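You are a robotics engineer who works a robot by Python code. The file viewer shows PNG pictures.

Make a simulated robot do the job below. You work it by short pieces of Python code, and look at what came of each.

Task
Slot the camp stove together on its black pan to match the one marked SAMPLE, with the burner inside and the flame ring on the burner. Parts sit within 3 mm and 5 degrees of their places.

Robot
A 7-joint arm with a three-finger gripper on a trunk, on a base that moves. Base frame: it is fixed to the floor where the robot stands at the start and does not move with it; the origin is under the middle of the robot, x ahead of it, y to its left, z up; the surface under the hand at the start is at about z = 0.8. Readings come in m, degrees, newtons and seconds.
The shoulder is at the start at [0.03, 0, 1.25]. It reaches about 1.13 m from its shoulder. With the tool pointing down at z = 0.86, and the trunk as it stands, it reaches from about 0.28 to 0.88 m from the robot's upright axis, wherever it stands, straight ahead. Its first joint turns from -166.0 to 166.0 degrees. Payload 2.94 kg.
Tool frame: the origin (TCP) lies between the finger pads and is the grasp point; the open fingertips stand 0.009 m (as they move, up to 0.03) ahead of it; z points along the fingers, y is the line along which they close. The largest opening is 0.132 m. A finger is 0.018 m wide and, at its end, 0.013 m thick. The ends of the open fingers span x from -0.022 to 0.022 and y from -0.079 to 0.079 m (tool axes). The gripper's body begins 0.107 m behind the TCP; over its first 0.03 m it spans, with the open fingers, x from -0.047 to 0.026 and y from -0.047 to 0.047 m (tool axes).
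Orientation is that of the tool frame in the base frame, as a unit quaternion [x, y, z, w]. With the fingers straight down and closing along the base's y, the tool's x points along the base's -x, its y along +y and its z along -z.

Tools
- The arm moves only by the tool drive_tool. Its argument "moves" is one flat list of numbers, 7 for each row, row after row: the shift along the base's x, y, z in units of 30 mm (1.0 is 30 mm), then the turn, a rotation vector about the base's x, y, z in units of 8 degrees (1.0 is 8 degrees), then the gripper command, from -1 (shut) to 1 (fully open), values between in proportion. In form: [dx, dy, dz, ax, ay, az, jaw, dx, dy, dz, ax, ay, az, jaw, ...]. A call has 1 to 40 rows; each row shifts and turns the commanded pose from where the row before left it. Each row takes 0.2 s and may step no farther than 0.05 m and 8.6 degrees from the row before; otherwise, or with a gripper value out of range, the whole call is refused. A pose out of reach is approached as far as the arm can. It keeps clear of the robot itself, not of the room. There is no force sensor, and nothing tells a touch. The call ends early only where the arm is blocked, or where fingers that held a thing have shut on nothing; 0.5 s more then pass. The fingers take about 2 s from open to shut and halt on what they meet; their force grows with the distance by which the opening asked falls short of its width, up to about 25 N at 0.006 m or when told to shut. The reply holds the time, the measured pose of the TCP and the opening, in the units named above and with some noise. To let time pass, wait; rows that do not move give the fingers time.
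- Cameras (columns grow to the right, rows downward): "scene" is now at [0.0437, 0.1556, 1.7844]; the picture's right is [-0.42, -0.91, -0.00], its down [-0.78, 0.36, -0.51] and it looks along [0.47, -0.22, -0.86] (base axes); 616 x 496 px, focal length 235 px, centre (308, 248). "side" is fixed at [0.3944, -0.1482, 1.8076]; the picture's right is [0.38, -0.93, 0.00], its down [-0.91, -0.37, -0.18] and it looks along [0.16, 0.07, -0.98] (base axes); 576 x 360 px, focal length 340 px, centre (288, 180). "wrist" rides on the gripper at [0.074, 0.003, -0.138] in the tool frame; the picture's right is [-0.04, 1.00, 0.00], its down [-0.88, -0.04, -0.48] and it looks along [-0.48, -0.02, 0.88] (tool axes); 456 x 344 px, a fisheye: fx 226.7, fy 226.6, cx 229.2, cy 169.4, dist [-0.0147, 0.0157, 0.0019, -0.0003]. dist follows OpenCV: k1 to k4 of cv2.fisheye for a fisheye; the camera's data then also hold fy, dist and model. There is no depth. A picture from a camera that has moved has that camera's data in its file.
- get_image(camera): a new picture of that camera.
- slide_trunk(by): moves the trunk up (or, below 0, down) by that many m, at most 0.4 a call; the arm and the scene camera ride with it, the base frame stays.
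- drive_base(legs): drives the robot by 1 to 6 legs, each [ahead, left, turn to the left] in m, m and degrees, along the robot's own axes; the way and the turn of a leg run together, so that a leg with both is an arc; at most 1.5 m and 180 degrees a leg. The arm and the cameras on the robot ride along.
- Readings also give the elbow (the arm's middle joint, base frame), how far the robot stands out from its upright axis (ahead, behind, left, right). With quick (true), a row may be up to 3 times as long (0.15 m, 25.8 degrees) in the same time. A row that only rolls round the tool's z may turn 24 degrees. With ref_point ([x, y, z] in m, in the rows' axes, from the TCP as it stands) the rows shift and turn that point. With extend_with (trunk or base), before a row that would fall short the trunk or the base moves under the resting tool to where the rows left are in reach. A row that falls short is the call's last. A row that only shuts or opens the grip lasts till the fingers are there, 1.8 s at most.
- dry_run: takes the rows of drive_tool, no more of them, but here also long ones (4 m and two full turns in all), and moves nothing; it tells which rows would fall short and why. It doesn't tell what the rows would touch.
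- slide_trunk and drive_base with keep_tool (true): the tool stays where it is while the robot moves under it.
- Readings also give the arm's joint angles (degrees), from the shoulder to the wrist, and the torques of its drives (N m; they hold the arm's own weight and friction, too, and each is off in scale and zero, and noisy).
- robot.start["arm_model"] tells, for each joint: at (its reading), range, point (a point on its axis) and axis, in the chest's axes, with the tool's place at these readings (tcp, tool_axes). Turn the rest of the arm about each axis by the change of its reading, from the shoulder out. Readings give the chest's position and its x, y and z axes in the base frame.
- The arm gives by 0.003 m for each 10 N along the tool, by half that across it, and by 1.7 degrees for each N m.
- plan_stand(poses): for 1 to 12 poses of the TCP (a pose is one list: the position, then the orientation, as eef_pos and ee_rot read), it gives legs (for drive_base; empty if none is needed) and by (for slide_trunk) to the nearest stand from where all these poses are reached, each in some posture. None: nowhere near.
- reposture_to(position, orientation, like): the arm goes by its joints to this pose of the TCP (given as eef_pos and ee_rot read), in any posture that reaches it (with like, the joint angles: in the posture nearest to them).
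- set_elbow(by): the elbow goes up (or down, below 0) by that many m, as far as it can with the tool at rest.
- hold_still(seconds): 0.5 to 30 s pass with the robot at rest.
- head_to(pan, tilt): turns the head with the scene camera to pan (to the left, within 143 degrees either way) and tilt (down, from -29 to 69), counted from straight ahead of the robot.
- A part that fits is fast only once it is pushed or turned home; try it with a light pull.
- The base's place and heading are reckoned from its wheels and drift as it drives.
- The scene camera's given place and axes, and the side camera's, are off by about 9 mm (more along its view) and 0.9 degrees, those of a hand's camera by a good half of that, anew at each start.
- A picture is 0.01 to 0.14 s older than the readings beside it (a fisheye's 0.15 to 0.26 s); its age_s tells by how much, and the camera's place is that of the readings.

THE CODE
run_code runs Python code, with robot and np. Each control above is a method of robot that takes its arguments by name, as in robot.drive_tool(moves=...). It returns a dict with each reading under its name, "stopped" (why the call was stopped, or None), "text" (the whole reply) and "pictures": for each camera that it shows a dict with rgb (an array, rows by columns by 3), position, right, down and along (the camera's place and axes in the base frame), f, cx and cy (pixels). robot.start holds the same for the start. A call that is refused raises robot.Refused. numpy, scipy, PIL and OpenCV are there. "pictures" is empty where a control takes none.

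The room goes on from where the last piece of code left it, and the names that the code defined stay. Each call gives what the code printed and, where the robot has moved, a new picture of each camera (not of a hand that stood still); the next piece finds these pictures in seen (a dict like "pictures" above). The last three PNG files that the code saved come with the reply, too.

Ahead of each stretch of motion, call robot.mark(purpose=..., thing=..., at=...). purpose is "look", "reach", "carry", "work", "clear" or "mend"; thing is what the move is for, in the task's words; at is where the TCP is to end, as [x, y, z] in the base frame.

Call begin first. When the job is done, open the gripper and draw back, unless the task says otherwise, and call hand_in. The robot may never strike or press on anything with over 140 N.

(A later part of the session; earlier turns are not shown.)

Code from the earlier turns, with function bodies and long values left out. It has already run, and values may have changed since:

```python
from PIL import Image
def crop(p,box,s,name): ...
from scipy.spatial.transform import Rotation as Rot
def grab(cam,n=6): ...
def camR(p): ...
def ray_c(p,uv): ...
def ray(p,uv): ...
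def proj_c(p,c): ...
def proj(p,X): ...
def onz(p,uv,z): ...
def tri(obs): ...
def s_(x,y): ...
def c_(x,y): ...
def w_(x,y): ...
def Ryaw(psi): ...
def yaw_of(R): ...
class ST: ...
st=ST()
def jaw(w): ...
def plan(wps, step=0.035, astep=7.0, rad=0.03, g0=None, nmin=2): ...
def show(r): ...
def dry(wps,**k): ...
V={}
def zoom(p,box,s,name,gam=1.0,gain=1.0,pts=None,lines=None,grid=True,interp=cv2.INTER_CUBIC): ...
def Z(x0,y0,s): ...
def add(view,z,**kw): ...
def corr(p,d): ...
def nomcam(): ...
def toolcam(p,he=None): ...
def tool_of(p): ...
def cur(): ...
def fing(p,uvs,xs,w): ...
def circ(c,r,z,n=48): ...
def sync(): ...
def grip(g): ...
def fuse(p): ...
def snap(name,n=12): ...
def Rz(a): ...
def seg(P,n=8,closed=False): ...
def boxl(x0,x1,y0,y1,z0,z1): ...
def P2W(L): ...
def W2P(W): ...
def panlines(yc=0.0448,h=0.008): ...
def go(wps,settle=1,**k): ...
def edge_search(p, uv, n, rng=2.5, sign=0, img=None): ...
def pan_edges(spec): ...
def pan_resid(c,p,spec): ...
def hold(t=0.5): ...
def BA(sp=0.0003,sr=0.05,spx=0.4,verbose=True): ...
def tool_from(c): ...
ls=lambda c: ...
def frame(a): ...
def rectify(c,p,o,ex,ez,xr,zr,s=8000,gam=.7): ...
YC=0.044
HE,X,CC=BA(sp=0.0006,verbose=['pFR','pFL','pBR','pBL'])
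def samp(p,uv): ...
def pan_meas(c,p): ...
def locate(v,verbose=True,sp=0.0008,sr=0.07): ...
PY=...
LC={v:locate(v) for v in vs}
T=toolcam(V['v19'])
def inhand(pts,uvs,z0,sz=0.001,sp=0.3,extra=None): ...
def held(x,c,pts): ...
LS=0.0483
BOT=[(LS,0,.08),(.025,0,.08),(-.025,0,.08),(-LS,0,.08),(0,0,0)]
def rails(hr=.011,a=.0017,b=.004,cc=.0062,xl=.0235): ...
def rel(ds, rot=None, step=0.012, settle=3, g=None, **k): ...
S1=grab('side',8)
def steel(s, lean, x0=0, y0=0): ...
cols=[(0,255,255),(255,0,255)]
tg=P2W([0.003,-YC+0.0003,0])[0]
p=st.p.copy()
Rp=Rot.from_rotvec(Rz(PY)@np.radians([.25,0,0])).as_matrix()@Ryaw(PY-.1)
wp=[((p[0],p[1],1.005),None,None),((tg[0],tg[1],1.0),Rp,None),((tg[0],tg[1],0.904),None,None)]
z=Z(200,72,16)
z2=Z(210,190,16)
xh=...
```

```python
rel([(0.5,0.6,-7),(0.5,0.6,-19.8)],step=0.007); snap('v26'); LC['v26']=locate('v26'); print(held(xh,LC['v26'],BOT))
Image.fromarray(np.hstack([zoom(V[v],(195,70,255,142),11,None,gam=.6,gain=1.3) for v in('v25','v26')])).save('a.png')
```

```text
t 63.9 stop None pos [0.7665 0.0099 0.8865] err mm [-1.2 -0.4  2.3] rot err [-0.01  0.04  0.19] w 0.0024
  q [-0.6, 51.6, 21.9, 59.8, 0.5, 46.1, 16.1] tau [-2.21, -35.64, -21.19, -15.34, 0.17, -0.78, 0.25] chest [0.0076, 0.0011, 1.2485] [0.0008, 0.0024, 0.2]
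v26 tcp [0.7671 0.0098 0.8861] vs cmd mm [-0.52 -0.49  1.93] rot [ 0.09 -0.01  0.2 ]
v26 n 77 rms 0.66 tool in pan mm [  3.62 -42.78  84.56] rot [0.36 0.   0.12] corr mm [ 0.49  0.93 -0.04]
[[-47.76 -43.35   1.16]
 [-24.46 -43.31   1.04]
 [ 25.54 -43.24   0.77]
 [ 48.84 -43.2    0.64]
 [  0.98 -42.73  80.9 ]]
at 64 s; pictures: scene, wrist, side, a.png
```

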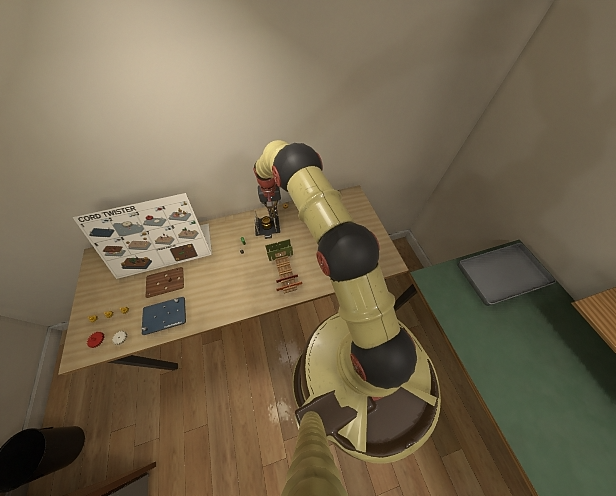

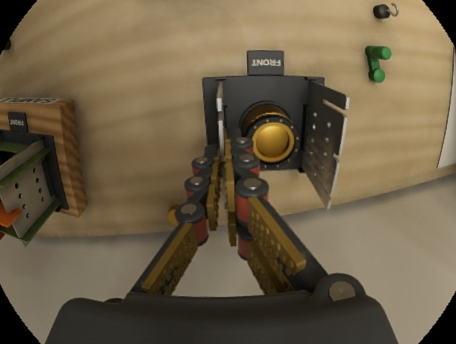

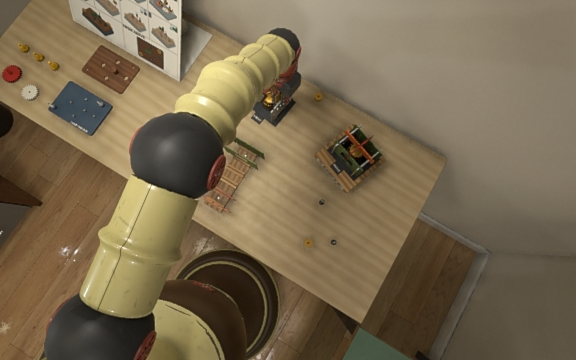

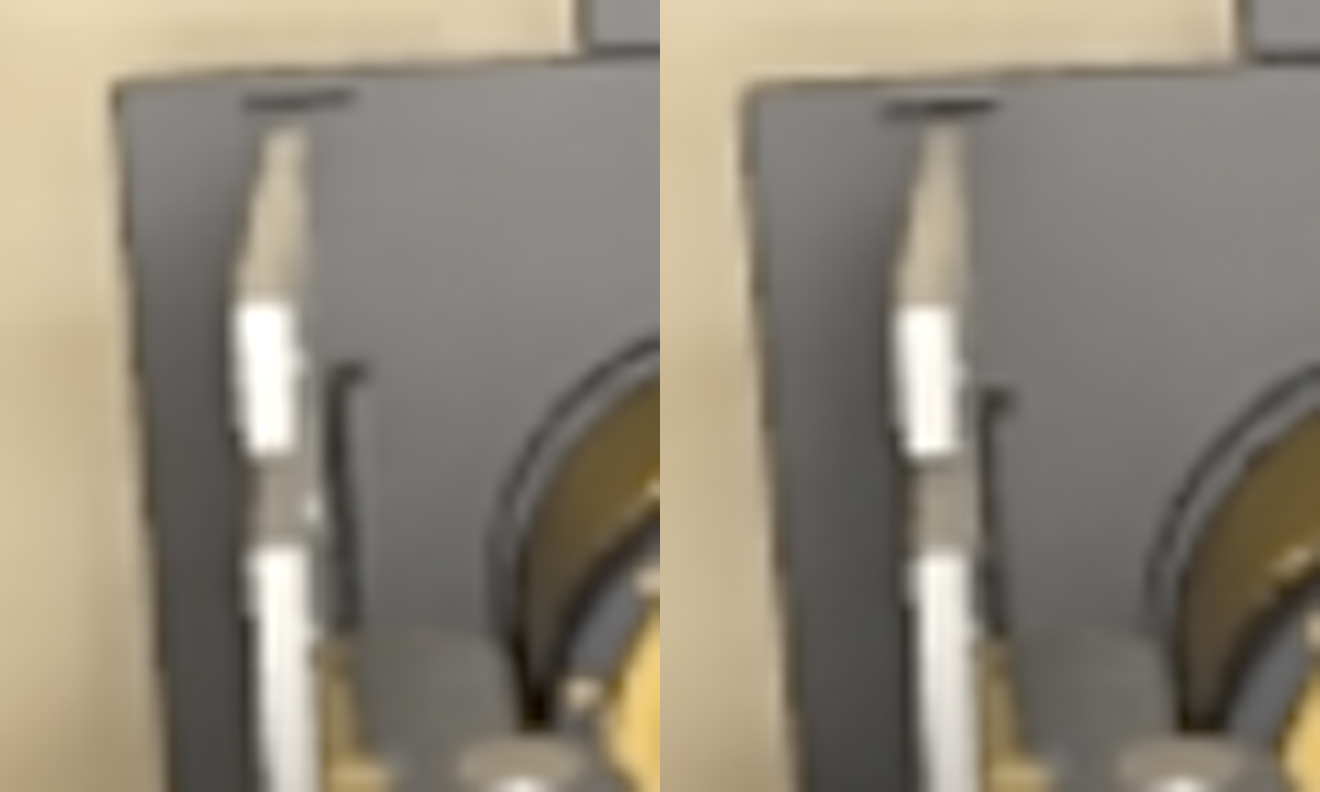

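```python
robot.mark(purpose='clear',thing='second steel side plate',at=[st.p[0],st.p[1],0.94])
rel([(-0.8,-0.2,1.0)],g=jaw(0.020),settle=5,nmin=3); snap('v27'); LC['v27']=locate('v27')
zoom(V['v27'],(180,60,365,230),7,'a.png',gam=.7,lines=[proj(LC['v27'],P2W(steel(s,0))) for s in(-1,1)])
```

```text
t 66.5 stop None pos [0.7658 0.0101 0.8844] err mm [-1.  -0.3 -0.8] rot err [-0.13  0.05  0.19] w 0.0199
  q [-0.7, 51.4, 22.1, 60.2, 0.3, 45.8, 16.4] tau [-2.53, -38.3, -22.33, -14.58, 0.24, 0.18, 0.1] chest [0.0089, 0.0022, 1.2491] [0.0008, 0.0024, 0.2]
v27 tcp [0.7662 0.01   0.8839] vs cmd mm [-0.65 -0.31 -1.35] rot [-0.09 -0.01  0.26]
v27 n 67 rms 0.18 tool in pan mm [  2.3  -42.76  82.32] rot [ 0.19 -0.04  0.15] corr mm [0.14 1.02 0.01]
a.png origin 180 60 scale 7
at 67 s; pictures: scene, wrist, side, a.png
```

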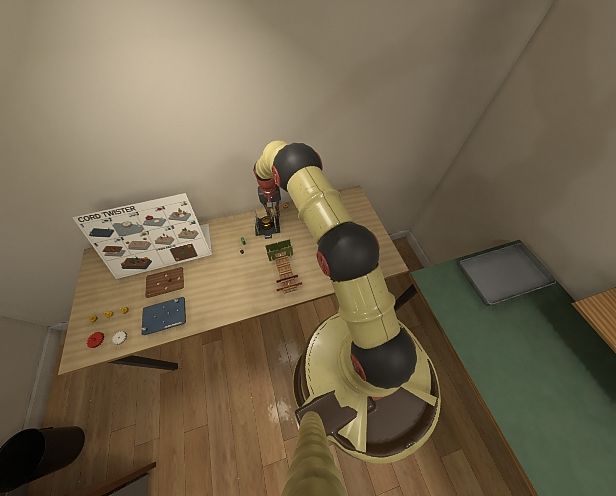

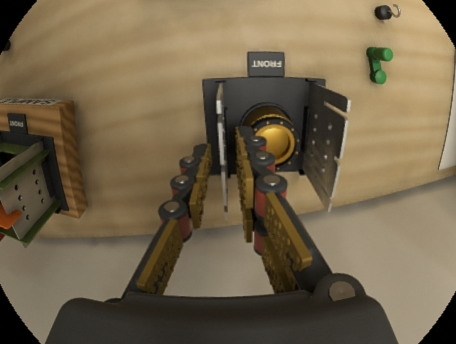

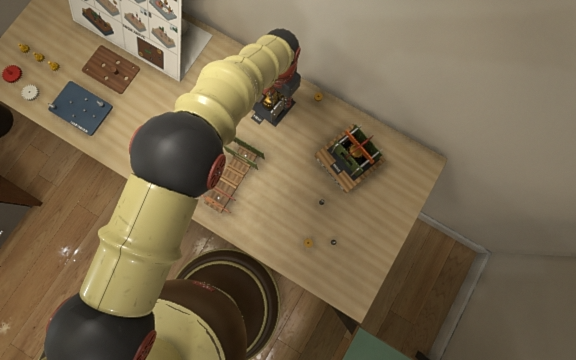

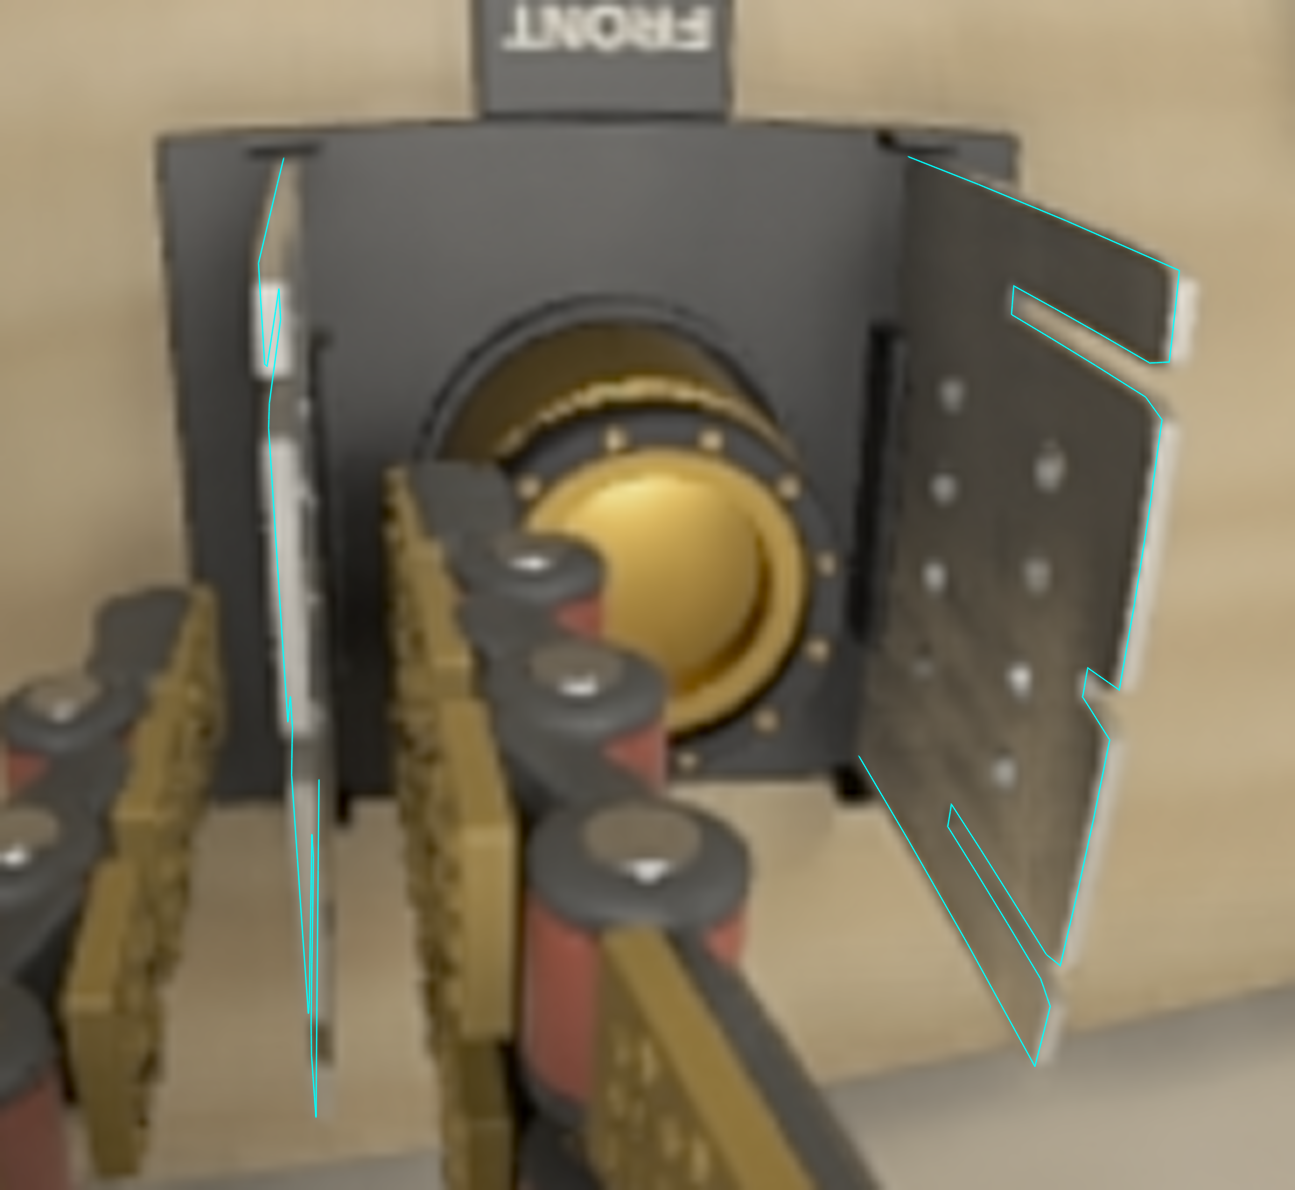

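```python
m=(X['g2L']+X['g2R'])/2+[0.0012,0.0,0.0075]
robot.mark(purpose='reach',thing='green back plate',at=list(m))
p=st.p.copy()
go([((p[0],p[1],0.965),None,None),((m[0],m[1],0.965),Ryaw(81.7),None),(m,None,None)],rad=0.028,settle=3); snap('v28'); LC['v28']=locate('v28')
LG=0.0565
zoom(V['v28'],(170,50,300,250),6,'a.png',gam=.7,pts=proj(T,[(LG,0,.006),(-LG,0,.006),(LG,0,.086),(0,0,.006)]))
zoom(V['v28'],(0,70,150,230),8,'b.png',gam=.7,lines=[proj(LC['v28'],P2W(steel(s,0))) for s in(-1,1)])
```

```text
t 71.4 stop None pos [0.6094 0.0536 0.8908] err mm [ 0.8  0.8 -1.8] rot err [0.26 0.22 0.27] w 0.0199
  q [-5.1, 30.4, 34.5, 85.1, 0.6, 29.8, -77.3] tau [-1.02, -29.73, -18.7, -11.73, 0.21, 0.12, 0.17] chest [0.0068, 0.0011, 1.2481] [0.0008, 0.0024, 0.2]
v28 tcp [0.6091 0.0536 0.8909] vs cmd mm [ 0.56  0.78 -1.77] rot [0.27 0.22 0.19]
v28 n 76 rms 0.15 tool in pan mm [-160.79  -46.15   89.73] rot [ 0.38  0.05 97.83] corr mm [ 0.03 -1.05  0.42]
a.png origin 170 50 scale 6
b.png origin 0 70 scale 8
at 71 s; pictures: scene, wrist, side, a.png, b.png
```

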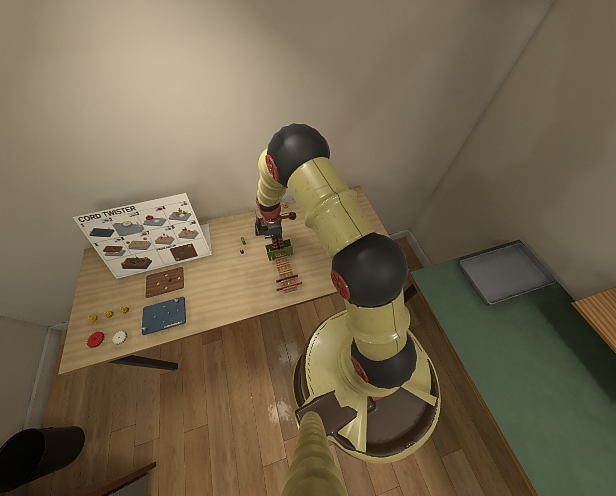

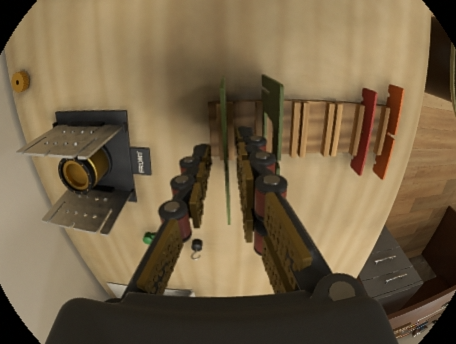

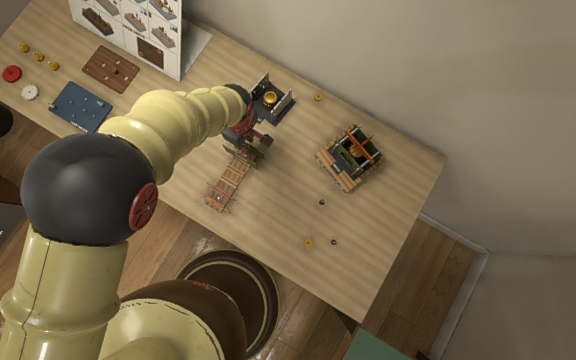

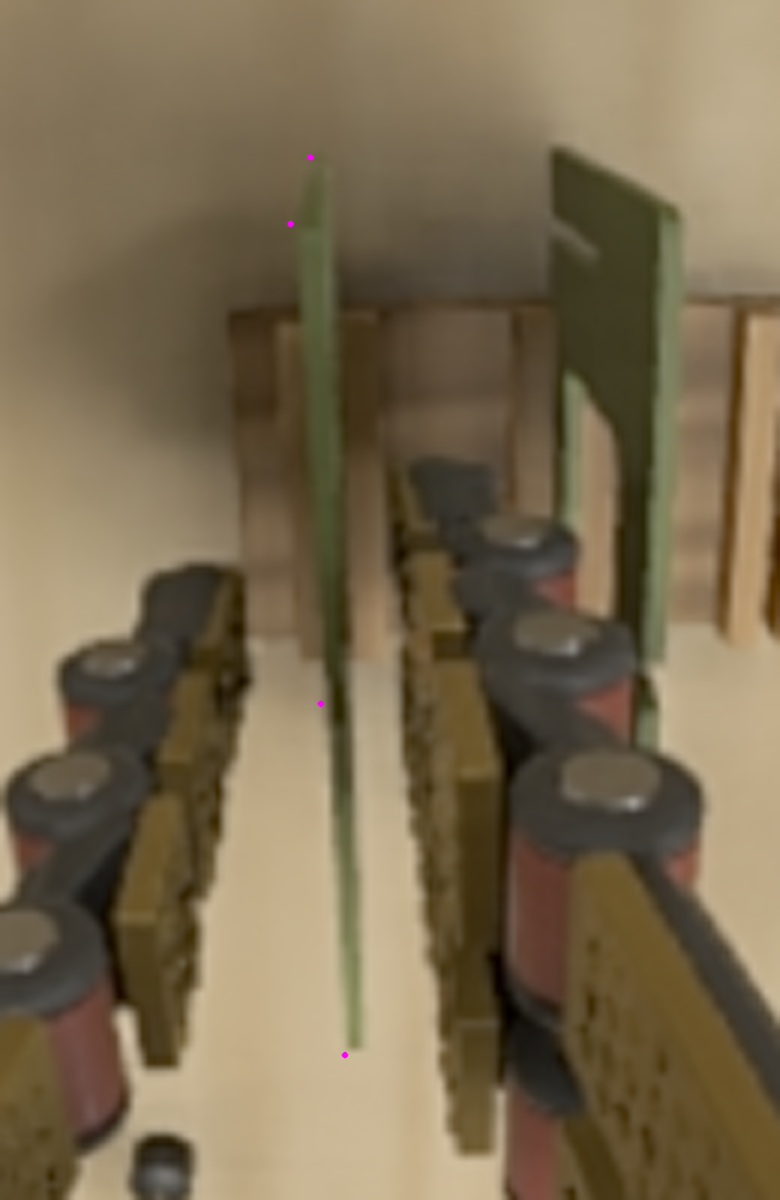

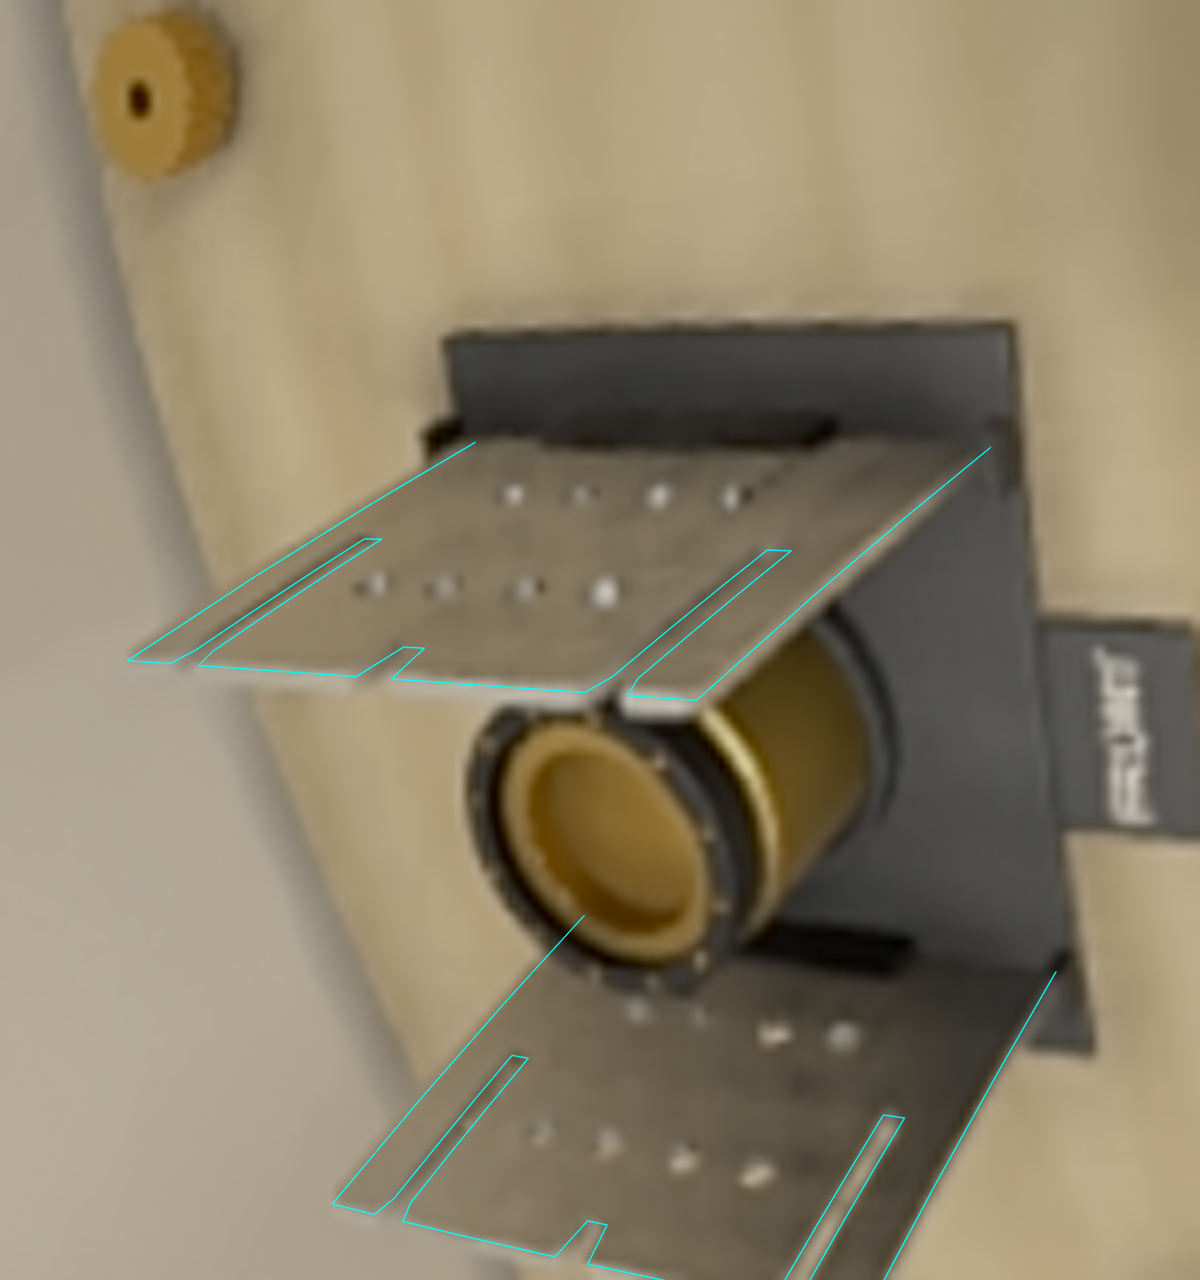

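```python
go([(st.p+st.R@[0,0.0017,0],None,jaw(0.013)),],nmin=2,settle=0)
grip(-1); snap('v29')
Image.fromarray(np.hstack([zoom(V['v29'],b,14,None,gam=.7) for b in((200,65,245,125),(205,175,250,235))])).save('a.png')
tg=P2W([0.036+0.0015,0.0008,0])[0]
robot.mark(purpose='carry',thing='green back plate',at=[tg[0],tg[1],0.8875])
p=st.p.copy()
wp=[((p[0],p[1],1.0),None,None),((tg[0],tg[1],1.0),Ryaw(PY+90),None),((tg[0],tg[1],0.976),None,None)]
dry(wp,rad=.02); go(wp,rad=0.02,settle=3); snap('v30',20); LC['v30']=locate('v30')
zoom(V['v30'],(180,35,320,180),9,'b.png',gam=.7,lines=[proj(LC['v30'],P2W(steel(s,0))) for s in(-1,1)])
```

```text
t 72.4 stop None pos [0.6073 0.0535 0.8924] err mm [ 0.4  0.5 -0.2] rot err [0.19 0.31 0.27] w 0.0128
  q [-5.1, 30.2, 34.6, 85.3, 0.4, 29.8, -77.1] tau [-1.4, -29.74, -19.53, -12.03, 0.18, 0.18, 0.11] chest [0.0068, 0.0011, 1.2481] [0.0008, 0.0024, 0.2]
t 73.4 stop None pos [0.6074 0.0531 0.892 ] err mm [ 0.5  0.1 -0.6] rot err [0.1  0.24 0.19] w 0.0026
  q [-5.1, 30.3, 34.6, 85.3, 0.3, 29.9, -77.0] tau [-2.12, -29.98, -18.58, -11.58, 0.12, 0.16, 0.17] chest [0.0069, 0.0011, 1.2481] [0.0008, 0.0024, 0.2]
v29 tcp [0.6074 0.0526 0.8919] vs cmd mm [ 0.53 -0.44 -0.76] rot [0.09 0.32 0.15]
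12 every row is in reach
t 76.5 stop None pos [0.8129 0.0427 0.9736] err mm [ 0.5 -0.5 -2.4] rot err [0.34 0.12 0.18] w 0.0026
  q [-3.0, 52.7, 16.1, 52.4, 0.3, 58.4, -71.4] tau [-2.08, -39.66, -24.07, -16.01, 0.19, 0.23, 0.32] chest [0.0093, 0.0006, 1.2493] [0.0008, 0.0024, 0.2]
v30 tcp [0.8133 0.0421 0.9735] vs cmd mm [ 0.91 -1.05 -2.46] rot [0.31 0.15 0.13]
v30 n 91 rms 0.2 tool in pan mm [ 36.97   0.21 171.81] rot [ 0.41  0.   90.13] corr mm [-1.7   0.17 -0.19]
b.png origin 180 35 scale 9
at 77 s; pictures: scene, wrist, side, a.png, b.png
```

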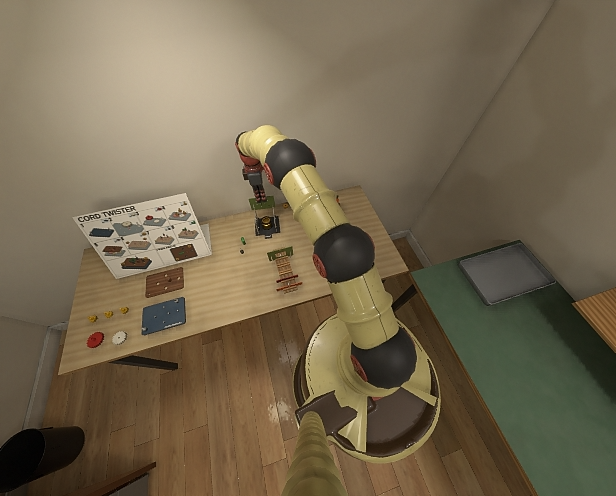

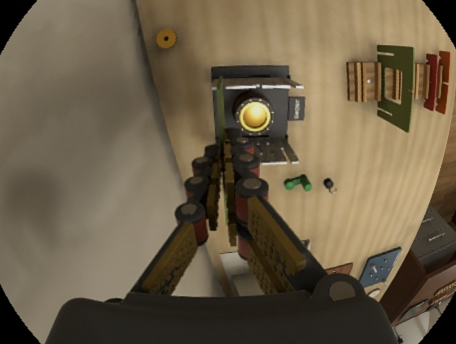

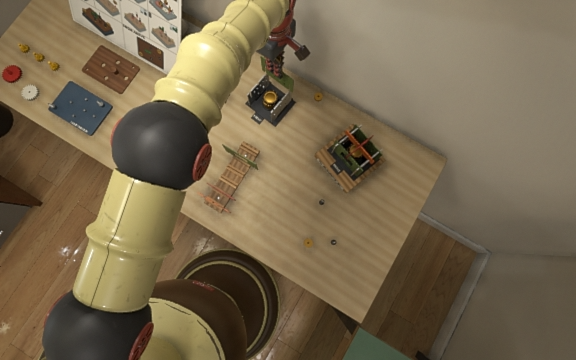

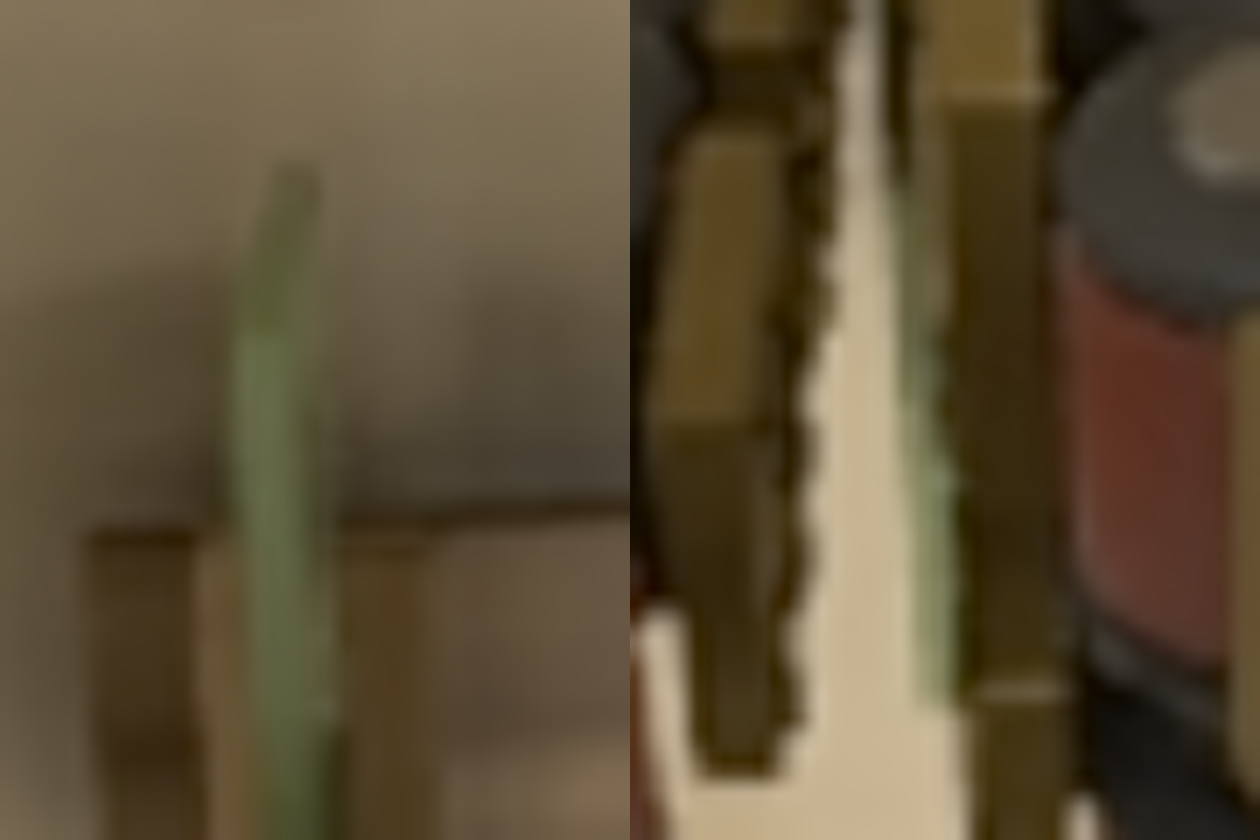

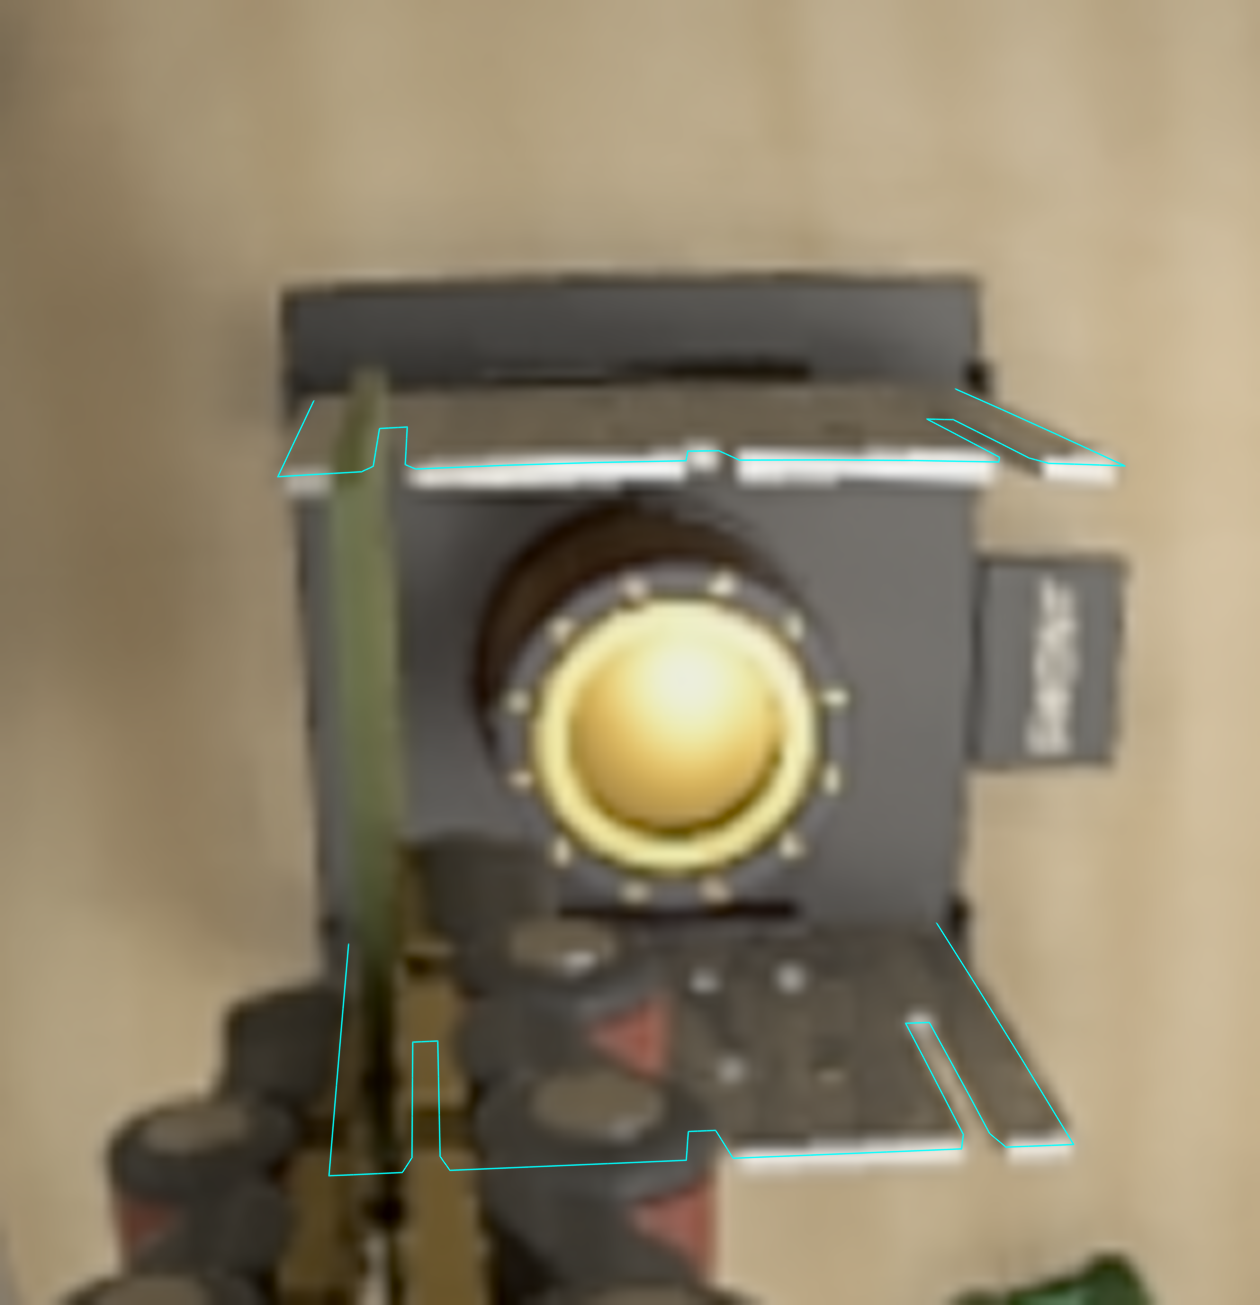

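```python
z=Z(200,65,14); z2=Z(205-45,175,14)
LC['v29']=locate('v29'); t,R=tool_from(LC['v29']); print([np.round(R.T@(X[k]-t)*1e3,2) for k in('g2R','g2L')],np.degrees(R[2,:2]))
xh=inhand([(LG,0,.079),(LG-.0003,0,0),(-LG+.0005,0,0)],[z(294,160),z(267,335),z2(940,706)],0.006)
GB=[(YC,0,.08),(-YC,0,.08),(YC,0,0),(-YC,0,0)]
print(held(xh,LC['v30'],GB))
def green(xh,y=0):
    pts=np.array([(LG,0),(LG,.08),(.047,.08),(.0458,.076),(.0458,.04),(.0422,.04),(.0422,.076),(.041,.08),(-.041,.08),(-.0422,.076),(-.0422,.04),(-.0458,.04),(-.0458,.076),(-.047,.08),(-LG,.08),(-LG,0),(LG,0)])
    return Rot.from_rotvec(xh[3:]).apply(seg(np.c_[pts[:,0],0*pts[:,0]+y,pts[:,1]],n=6))+xh[:3]
Image.fromarray(np.hstack([zoom(V['v30'],(200,65,245,125),14,None,gam=.7,lines=l) for l in(None,[proj(T,green(xh,y)) for y in(-.0014,.0014)])])).save('a.png')
```

```text
v29 n 78 rms 0.16 tool in pan mm [-162.77  -47.08   90.05] rot [ 0.29  0.28 97.82] corr mm [-0.59 -0.57 -0.27]
[array([55.72, -0.4 ,  6.27]), array([-57.05,  -0.84,   6.67])] [-0.0324  0.3524]
in hand mm [-0.67  0.04  6.34] deg [0.75 0.25 0.32] res px [0.0, 0.2, -0.0, -0.2, 0.0, 0.1]
[[ 37.43 -43.08  85.46]
 [ 37.74  44.92  85.48]
 [ 36.75 -43.1  165.46]
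 [ 37.05  44.9  165.48]]
at 77 s; pictures: a.png
```

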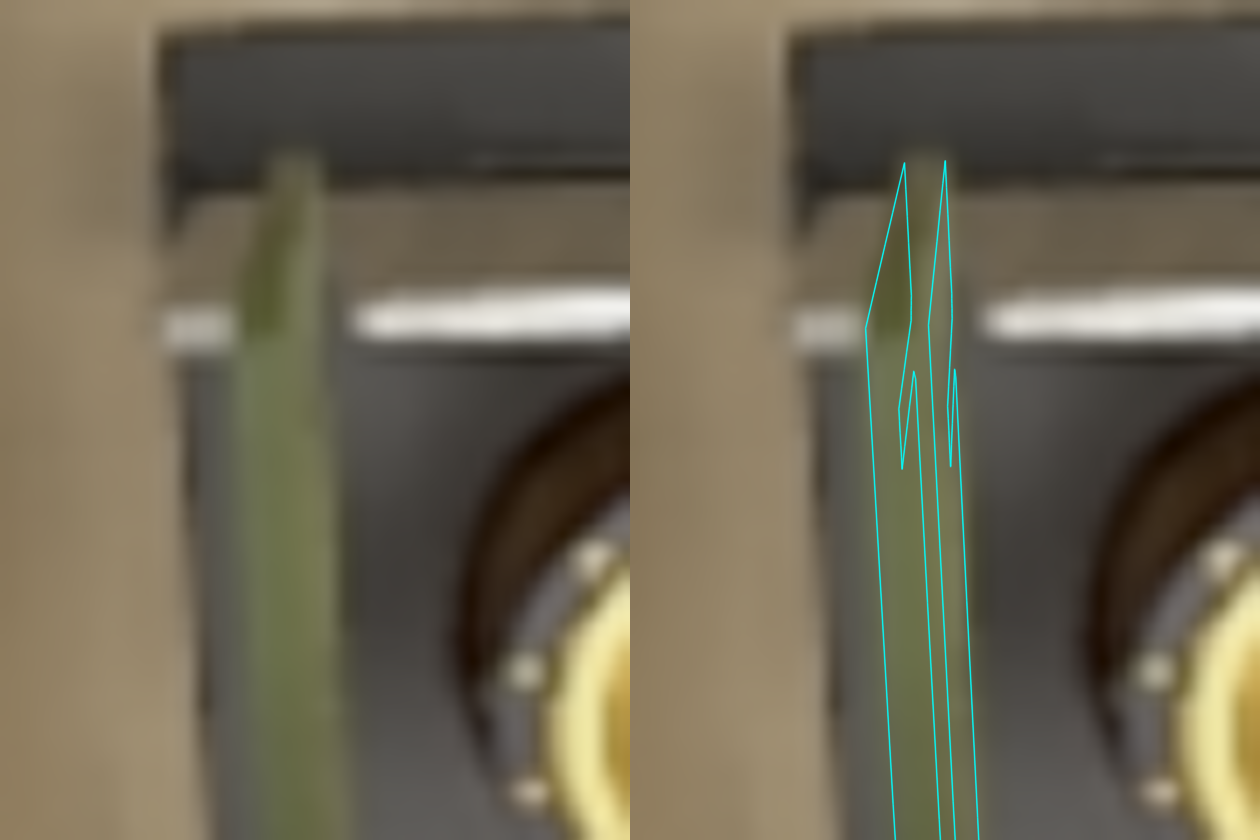

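```python
xh[3]-=np.radians(.25)
rel([(-0.9,-0.2,-3.5),(-0.9,-0.2,-15.5)],step=0.006); snap('v31'); LC['v31']=locate('v31'); print(held(xh,LC['v31'],GB))
zoom(V['v31'],(190,50,320,180),10,'a.png',gam=.7,lines=[proj(LC['v31'],P2W(steel(s,0))) for s in(-1,1)]+[(proj(T,green(xh,y)),(255,0,255)) for y in(-.0014,)])
```

```text
t 78.2 stop None pos [0.8119 0.0446 0.9586] err mm [ 0.4  1.4 -1.9] rot err [0.34 0.12 0.18] w 0.0026
  q [-3.0, 53.5, 16.6, 52.4, 0.3, 57.2, -71.3] tau [-2.06, -40.44, -23.66, -15.86, 0.31, 0.14, 0.21] chest [0.0093, 0.0006, 1.2493] [0.0008, 0.0024, 0.2]
v31 tcp [0.8115 0.0436 0.9587] vs cmd mm [-0.03  0.36 -1.76] rot [0.27 0.14 0.17]
v31 n 93 rms 0.22 tool in pan mm [ 35.64   0.57 156.79] rot [ 0.34  0.02 90.17] corr mm [-0.83 -0.37 -0.41]
[[ 35.84 -42.8   70.48]
 [ 36.08  45.2   70.42]
 [ 35.45 -42.74 150.48]
 [ 35.69  45.26 150.42]]
a.png origin 190 50 scale 10
at 78 s; pictures: scene, wrist, side, a.png
```

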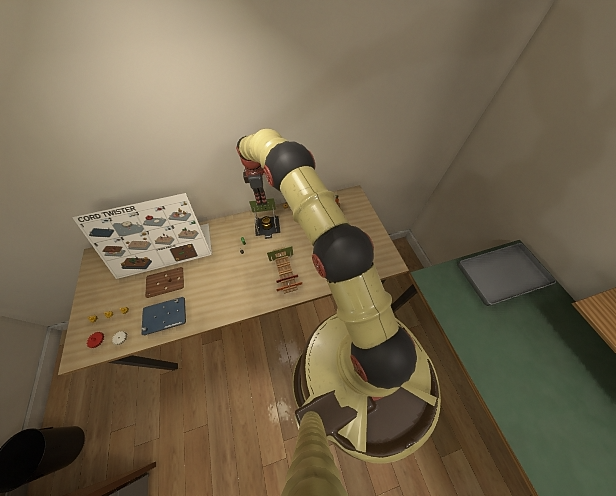

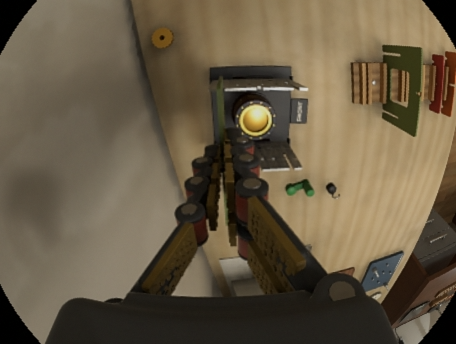

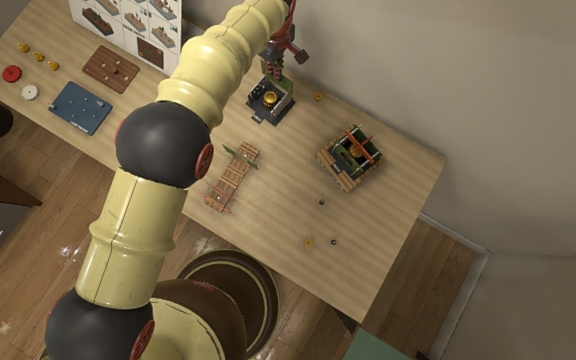

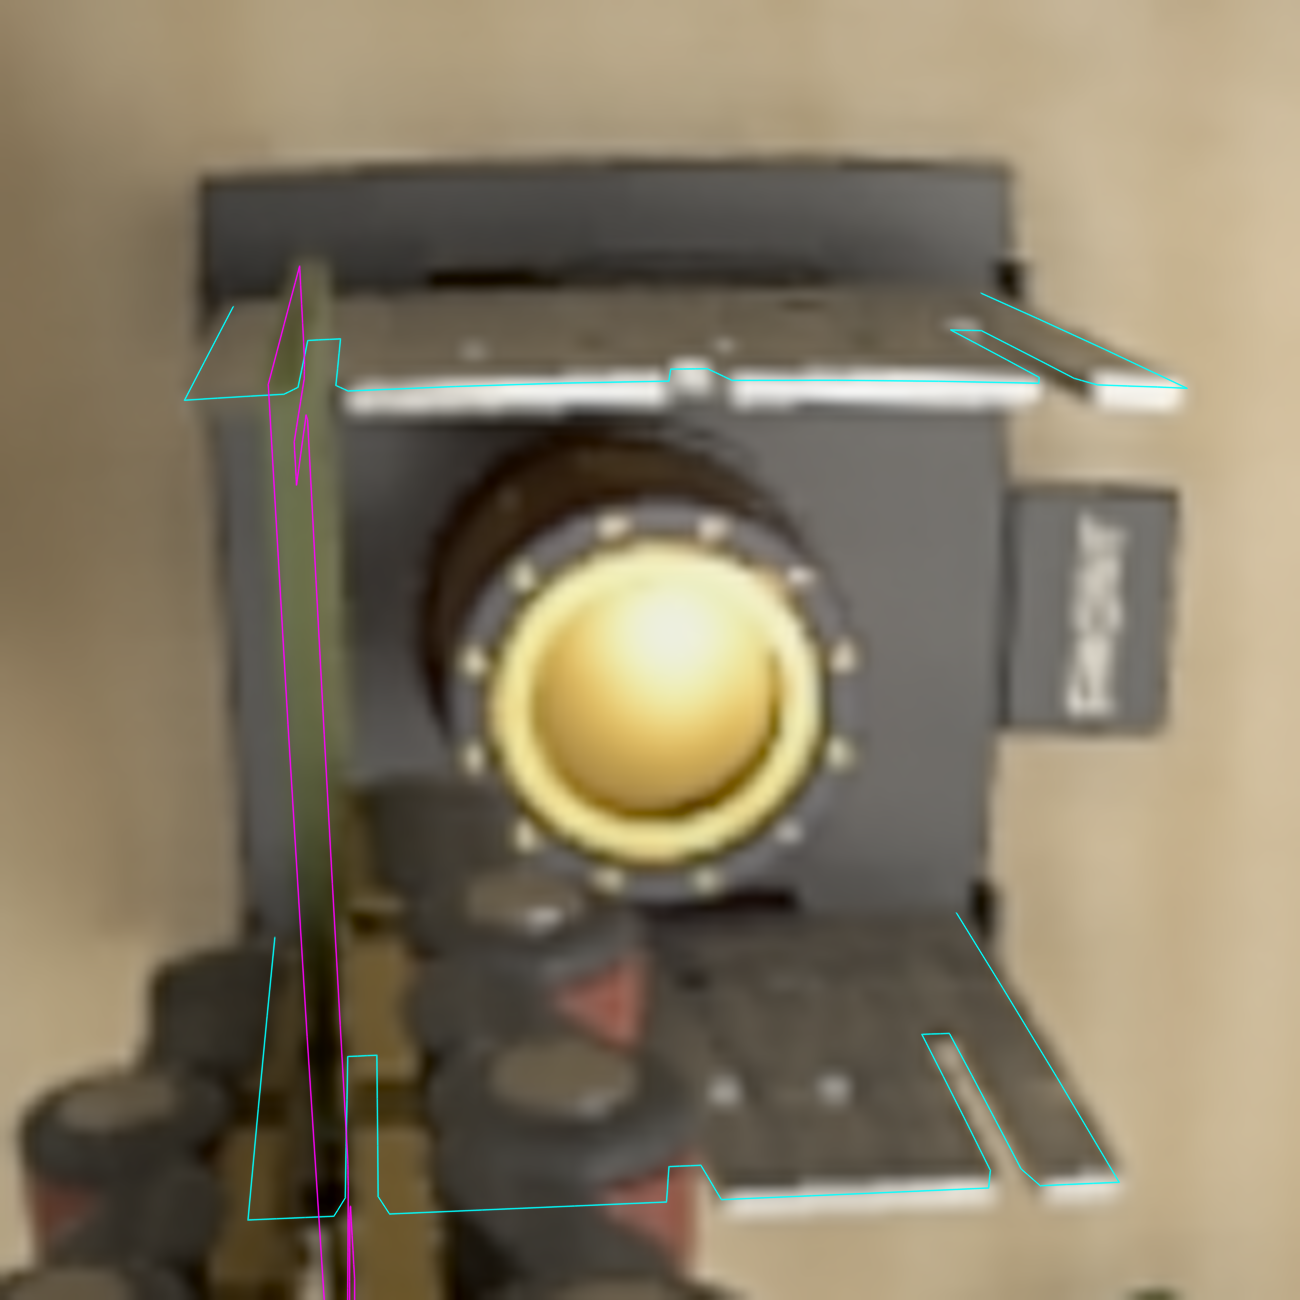

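```python
r=rel([(0.2,-0.8,-40)],step=0.010); snap('v32'); LC['v32']=locate('v32'); h=held(xh,LC['v32'],GB); print(h)
def slip(a,b,box=(212,72,230,135)):
    x0,y0,x1,y1=box; return np.hstack([zoom(V[v],(200,65,245,125),11,None,gam=.7) for v in(a,b)])
Image.fromarray(slip('v31','v32')).save('a.png')
```

```text
t 80.3 stop None pos [0.8108 0.0415 0.9186] err mm [-0.7 -0.9 -1.9] rot err [0.34 0.12 0.18] w 0.0026
  q [-2.9, 56.3, 17.5, 51.3, 0.3, 54.6, -71.4] tau [-2.1, -39.38, -23.68, -15.95, 0.12, 0.32, 0.23] chest [0.0093, 0.0006, 1.2493] [0.0008, 0.0024, 0.2]
v32 tcp [0.8108 0.0417 0.9188] vs cmd mm [-0.72 -0.76 -1.73] rot [0.3  0.16 0.14]
v32 n 66 rms 0.16 tool in pan mm [ 35.66  -1.24 116.95] rot [ 0.39  0.01 90.12] corr mm [-0.66 -0.12 -0.27]
[[ 35.78 -44.56  30.62]
 [ 36.1   43.44  30.61]
 [ 35.43 -44.55 110.62]
 [ 35.75  43.45 110.61]]
at 80 s; pictures: scene, wrist, side, a.png
```

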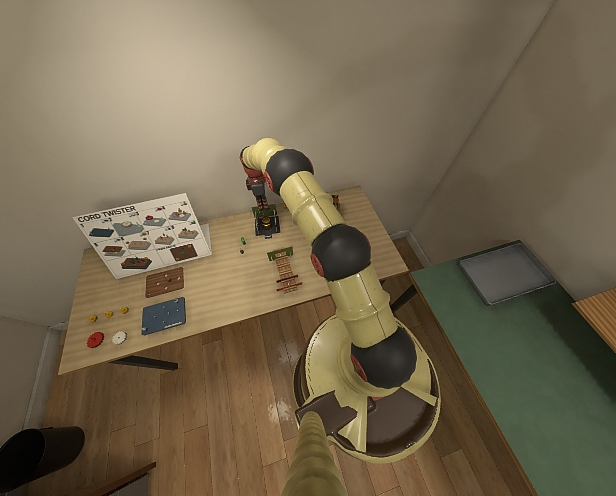

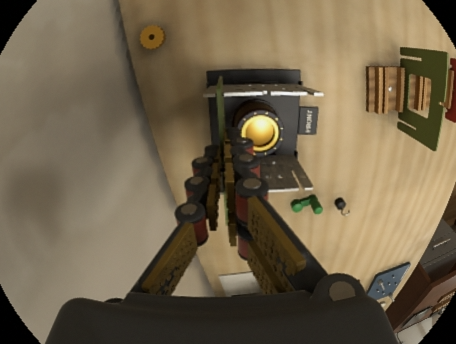

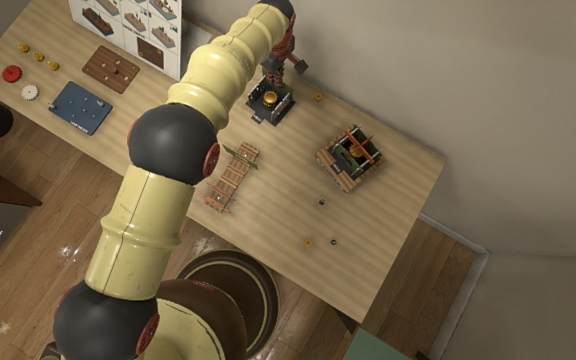

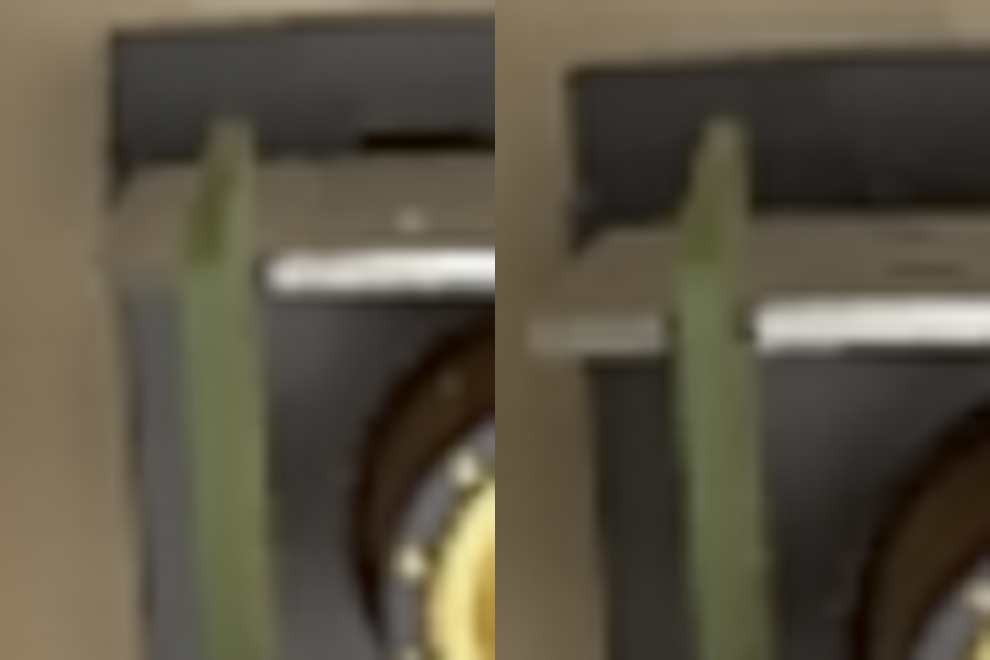

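```python
r=rel([(0.2,0.4,-32.3)],step=0.009); snap('v33'); LC['v33']=locate('v33'); h=held(xh,LC['v33'],GB); print(h)
Image.fromarray(slip('v32','v33')).save('a.png')
zoom(V['v33'],(185,55,365,230),7,'b.png',gam=.7,lines=[proj(LC['v33'],P2W(steel(s,0))) for s in(-1,1)])
```

```text
t 82.2 stop None pos [0.8116 0.043  0.8876] err mm [-0.2  0.3 -0.6] rot err [0.21 0.3  0.18] w 0.0026
  q [-3.0, 59.4, 17.6, 49.6, 0.3, 53.3, -71.4] tau [-1.62, -39.61, -23.42, -15.7, 0.16, 0.04, 0.22] chest [0.0091, 0.0006, 1.2493] [0.0008, 0.0024, 0.2]
v33 tcp [0.8122 0.0424 0.8876] vs cmd mm [ 0.39 -0.3  -0.6 ] rot [0.19 0.27 0.13]
v33 n 61 rms 0.15 tool in pan mm [37.19 -0.23 86.14] rot [ 0.33  0.18 90.11] corr mm [-0.27 -0.24  0.08]
[[ 37.2  -43.76  -0.09]
 [ 37.53  44.24  -0.32]
 [ 36.95 -43.55  79.91]
 [ 37.28  44.45  79.68]]
b.png origin 185 55 scale 7
at 82 s; pictures: scene, wrist, side, a.png, b.png
```

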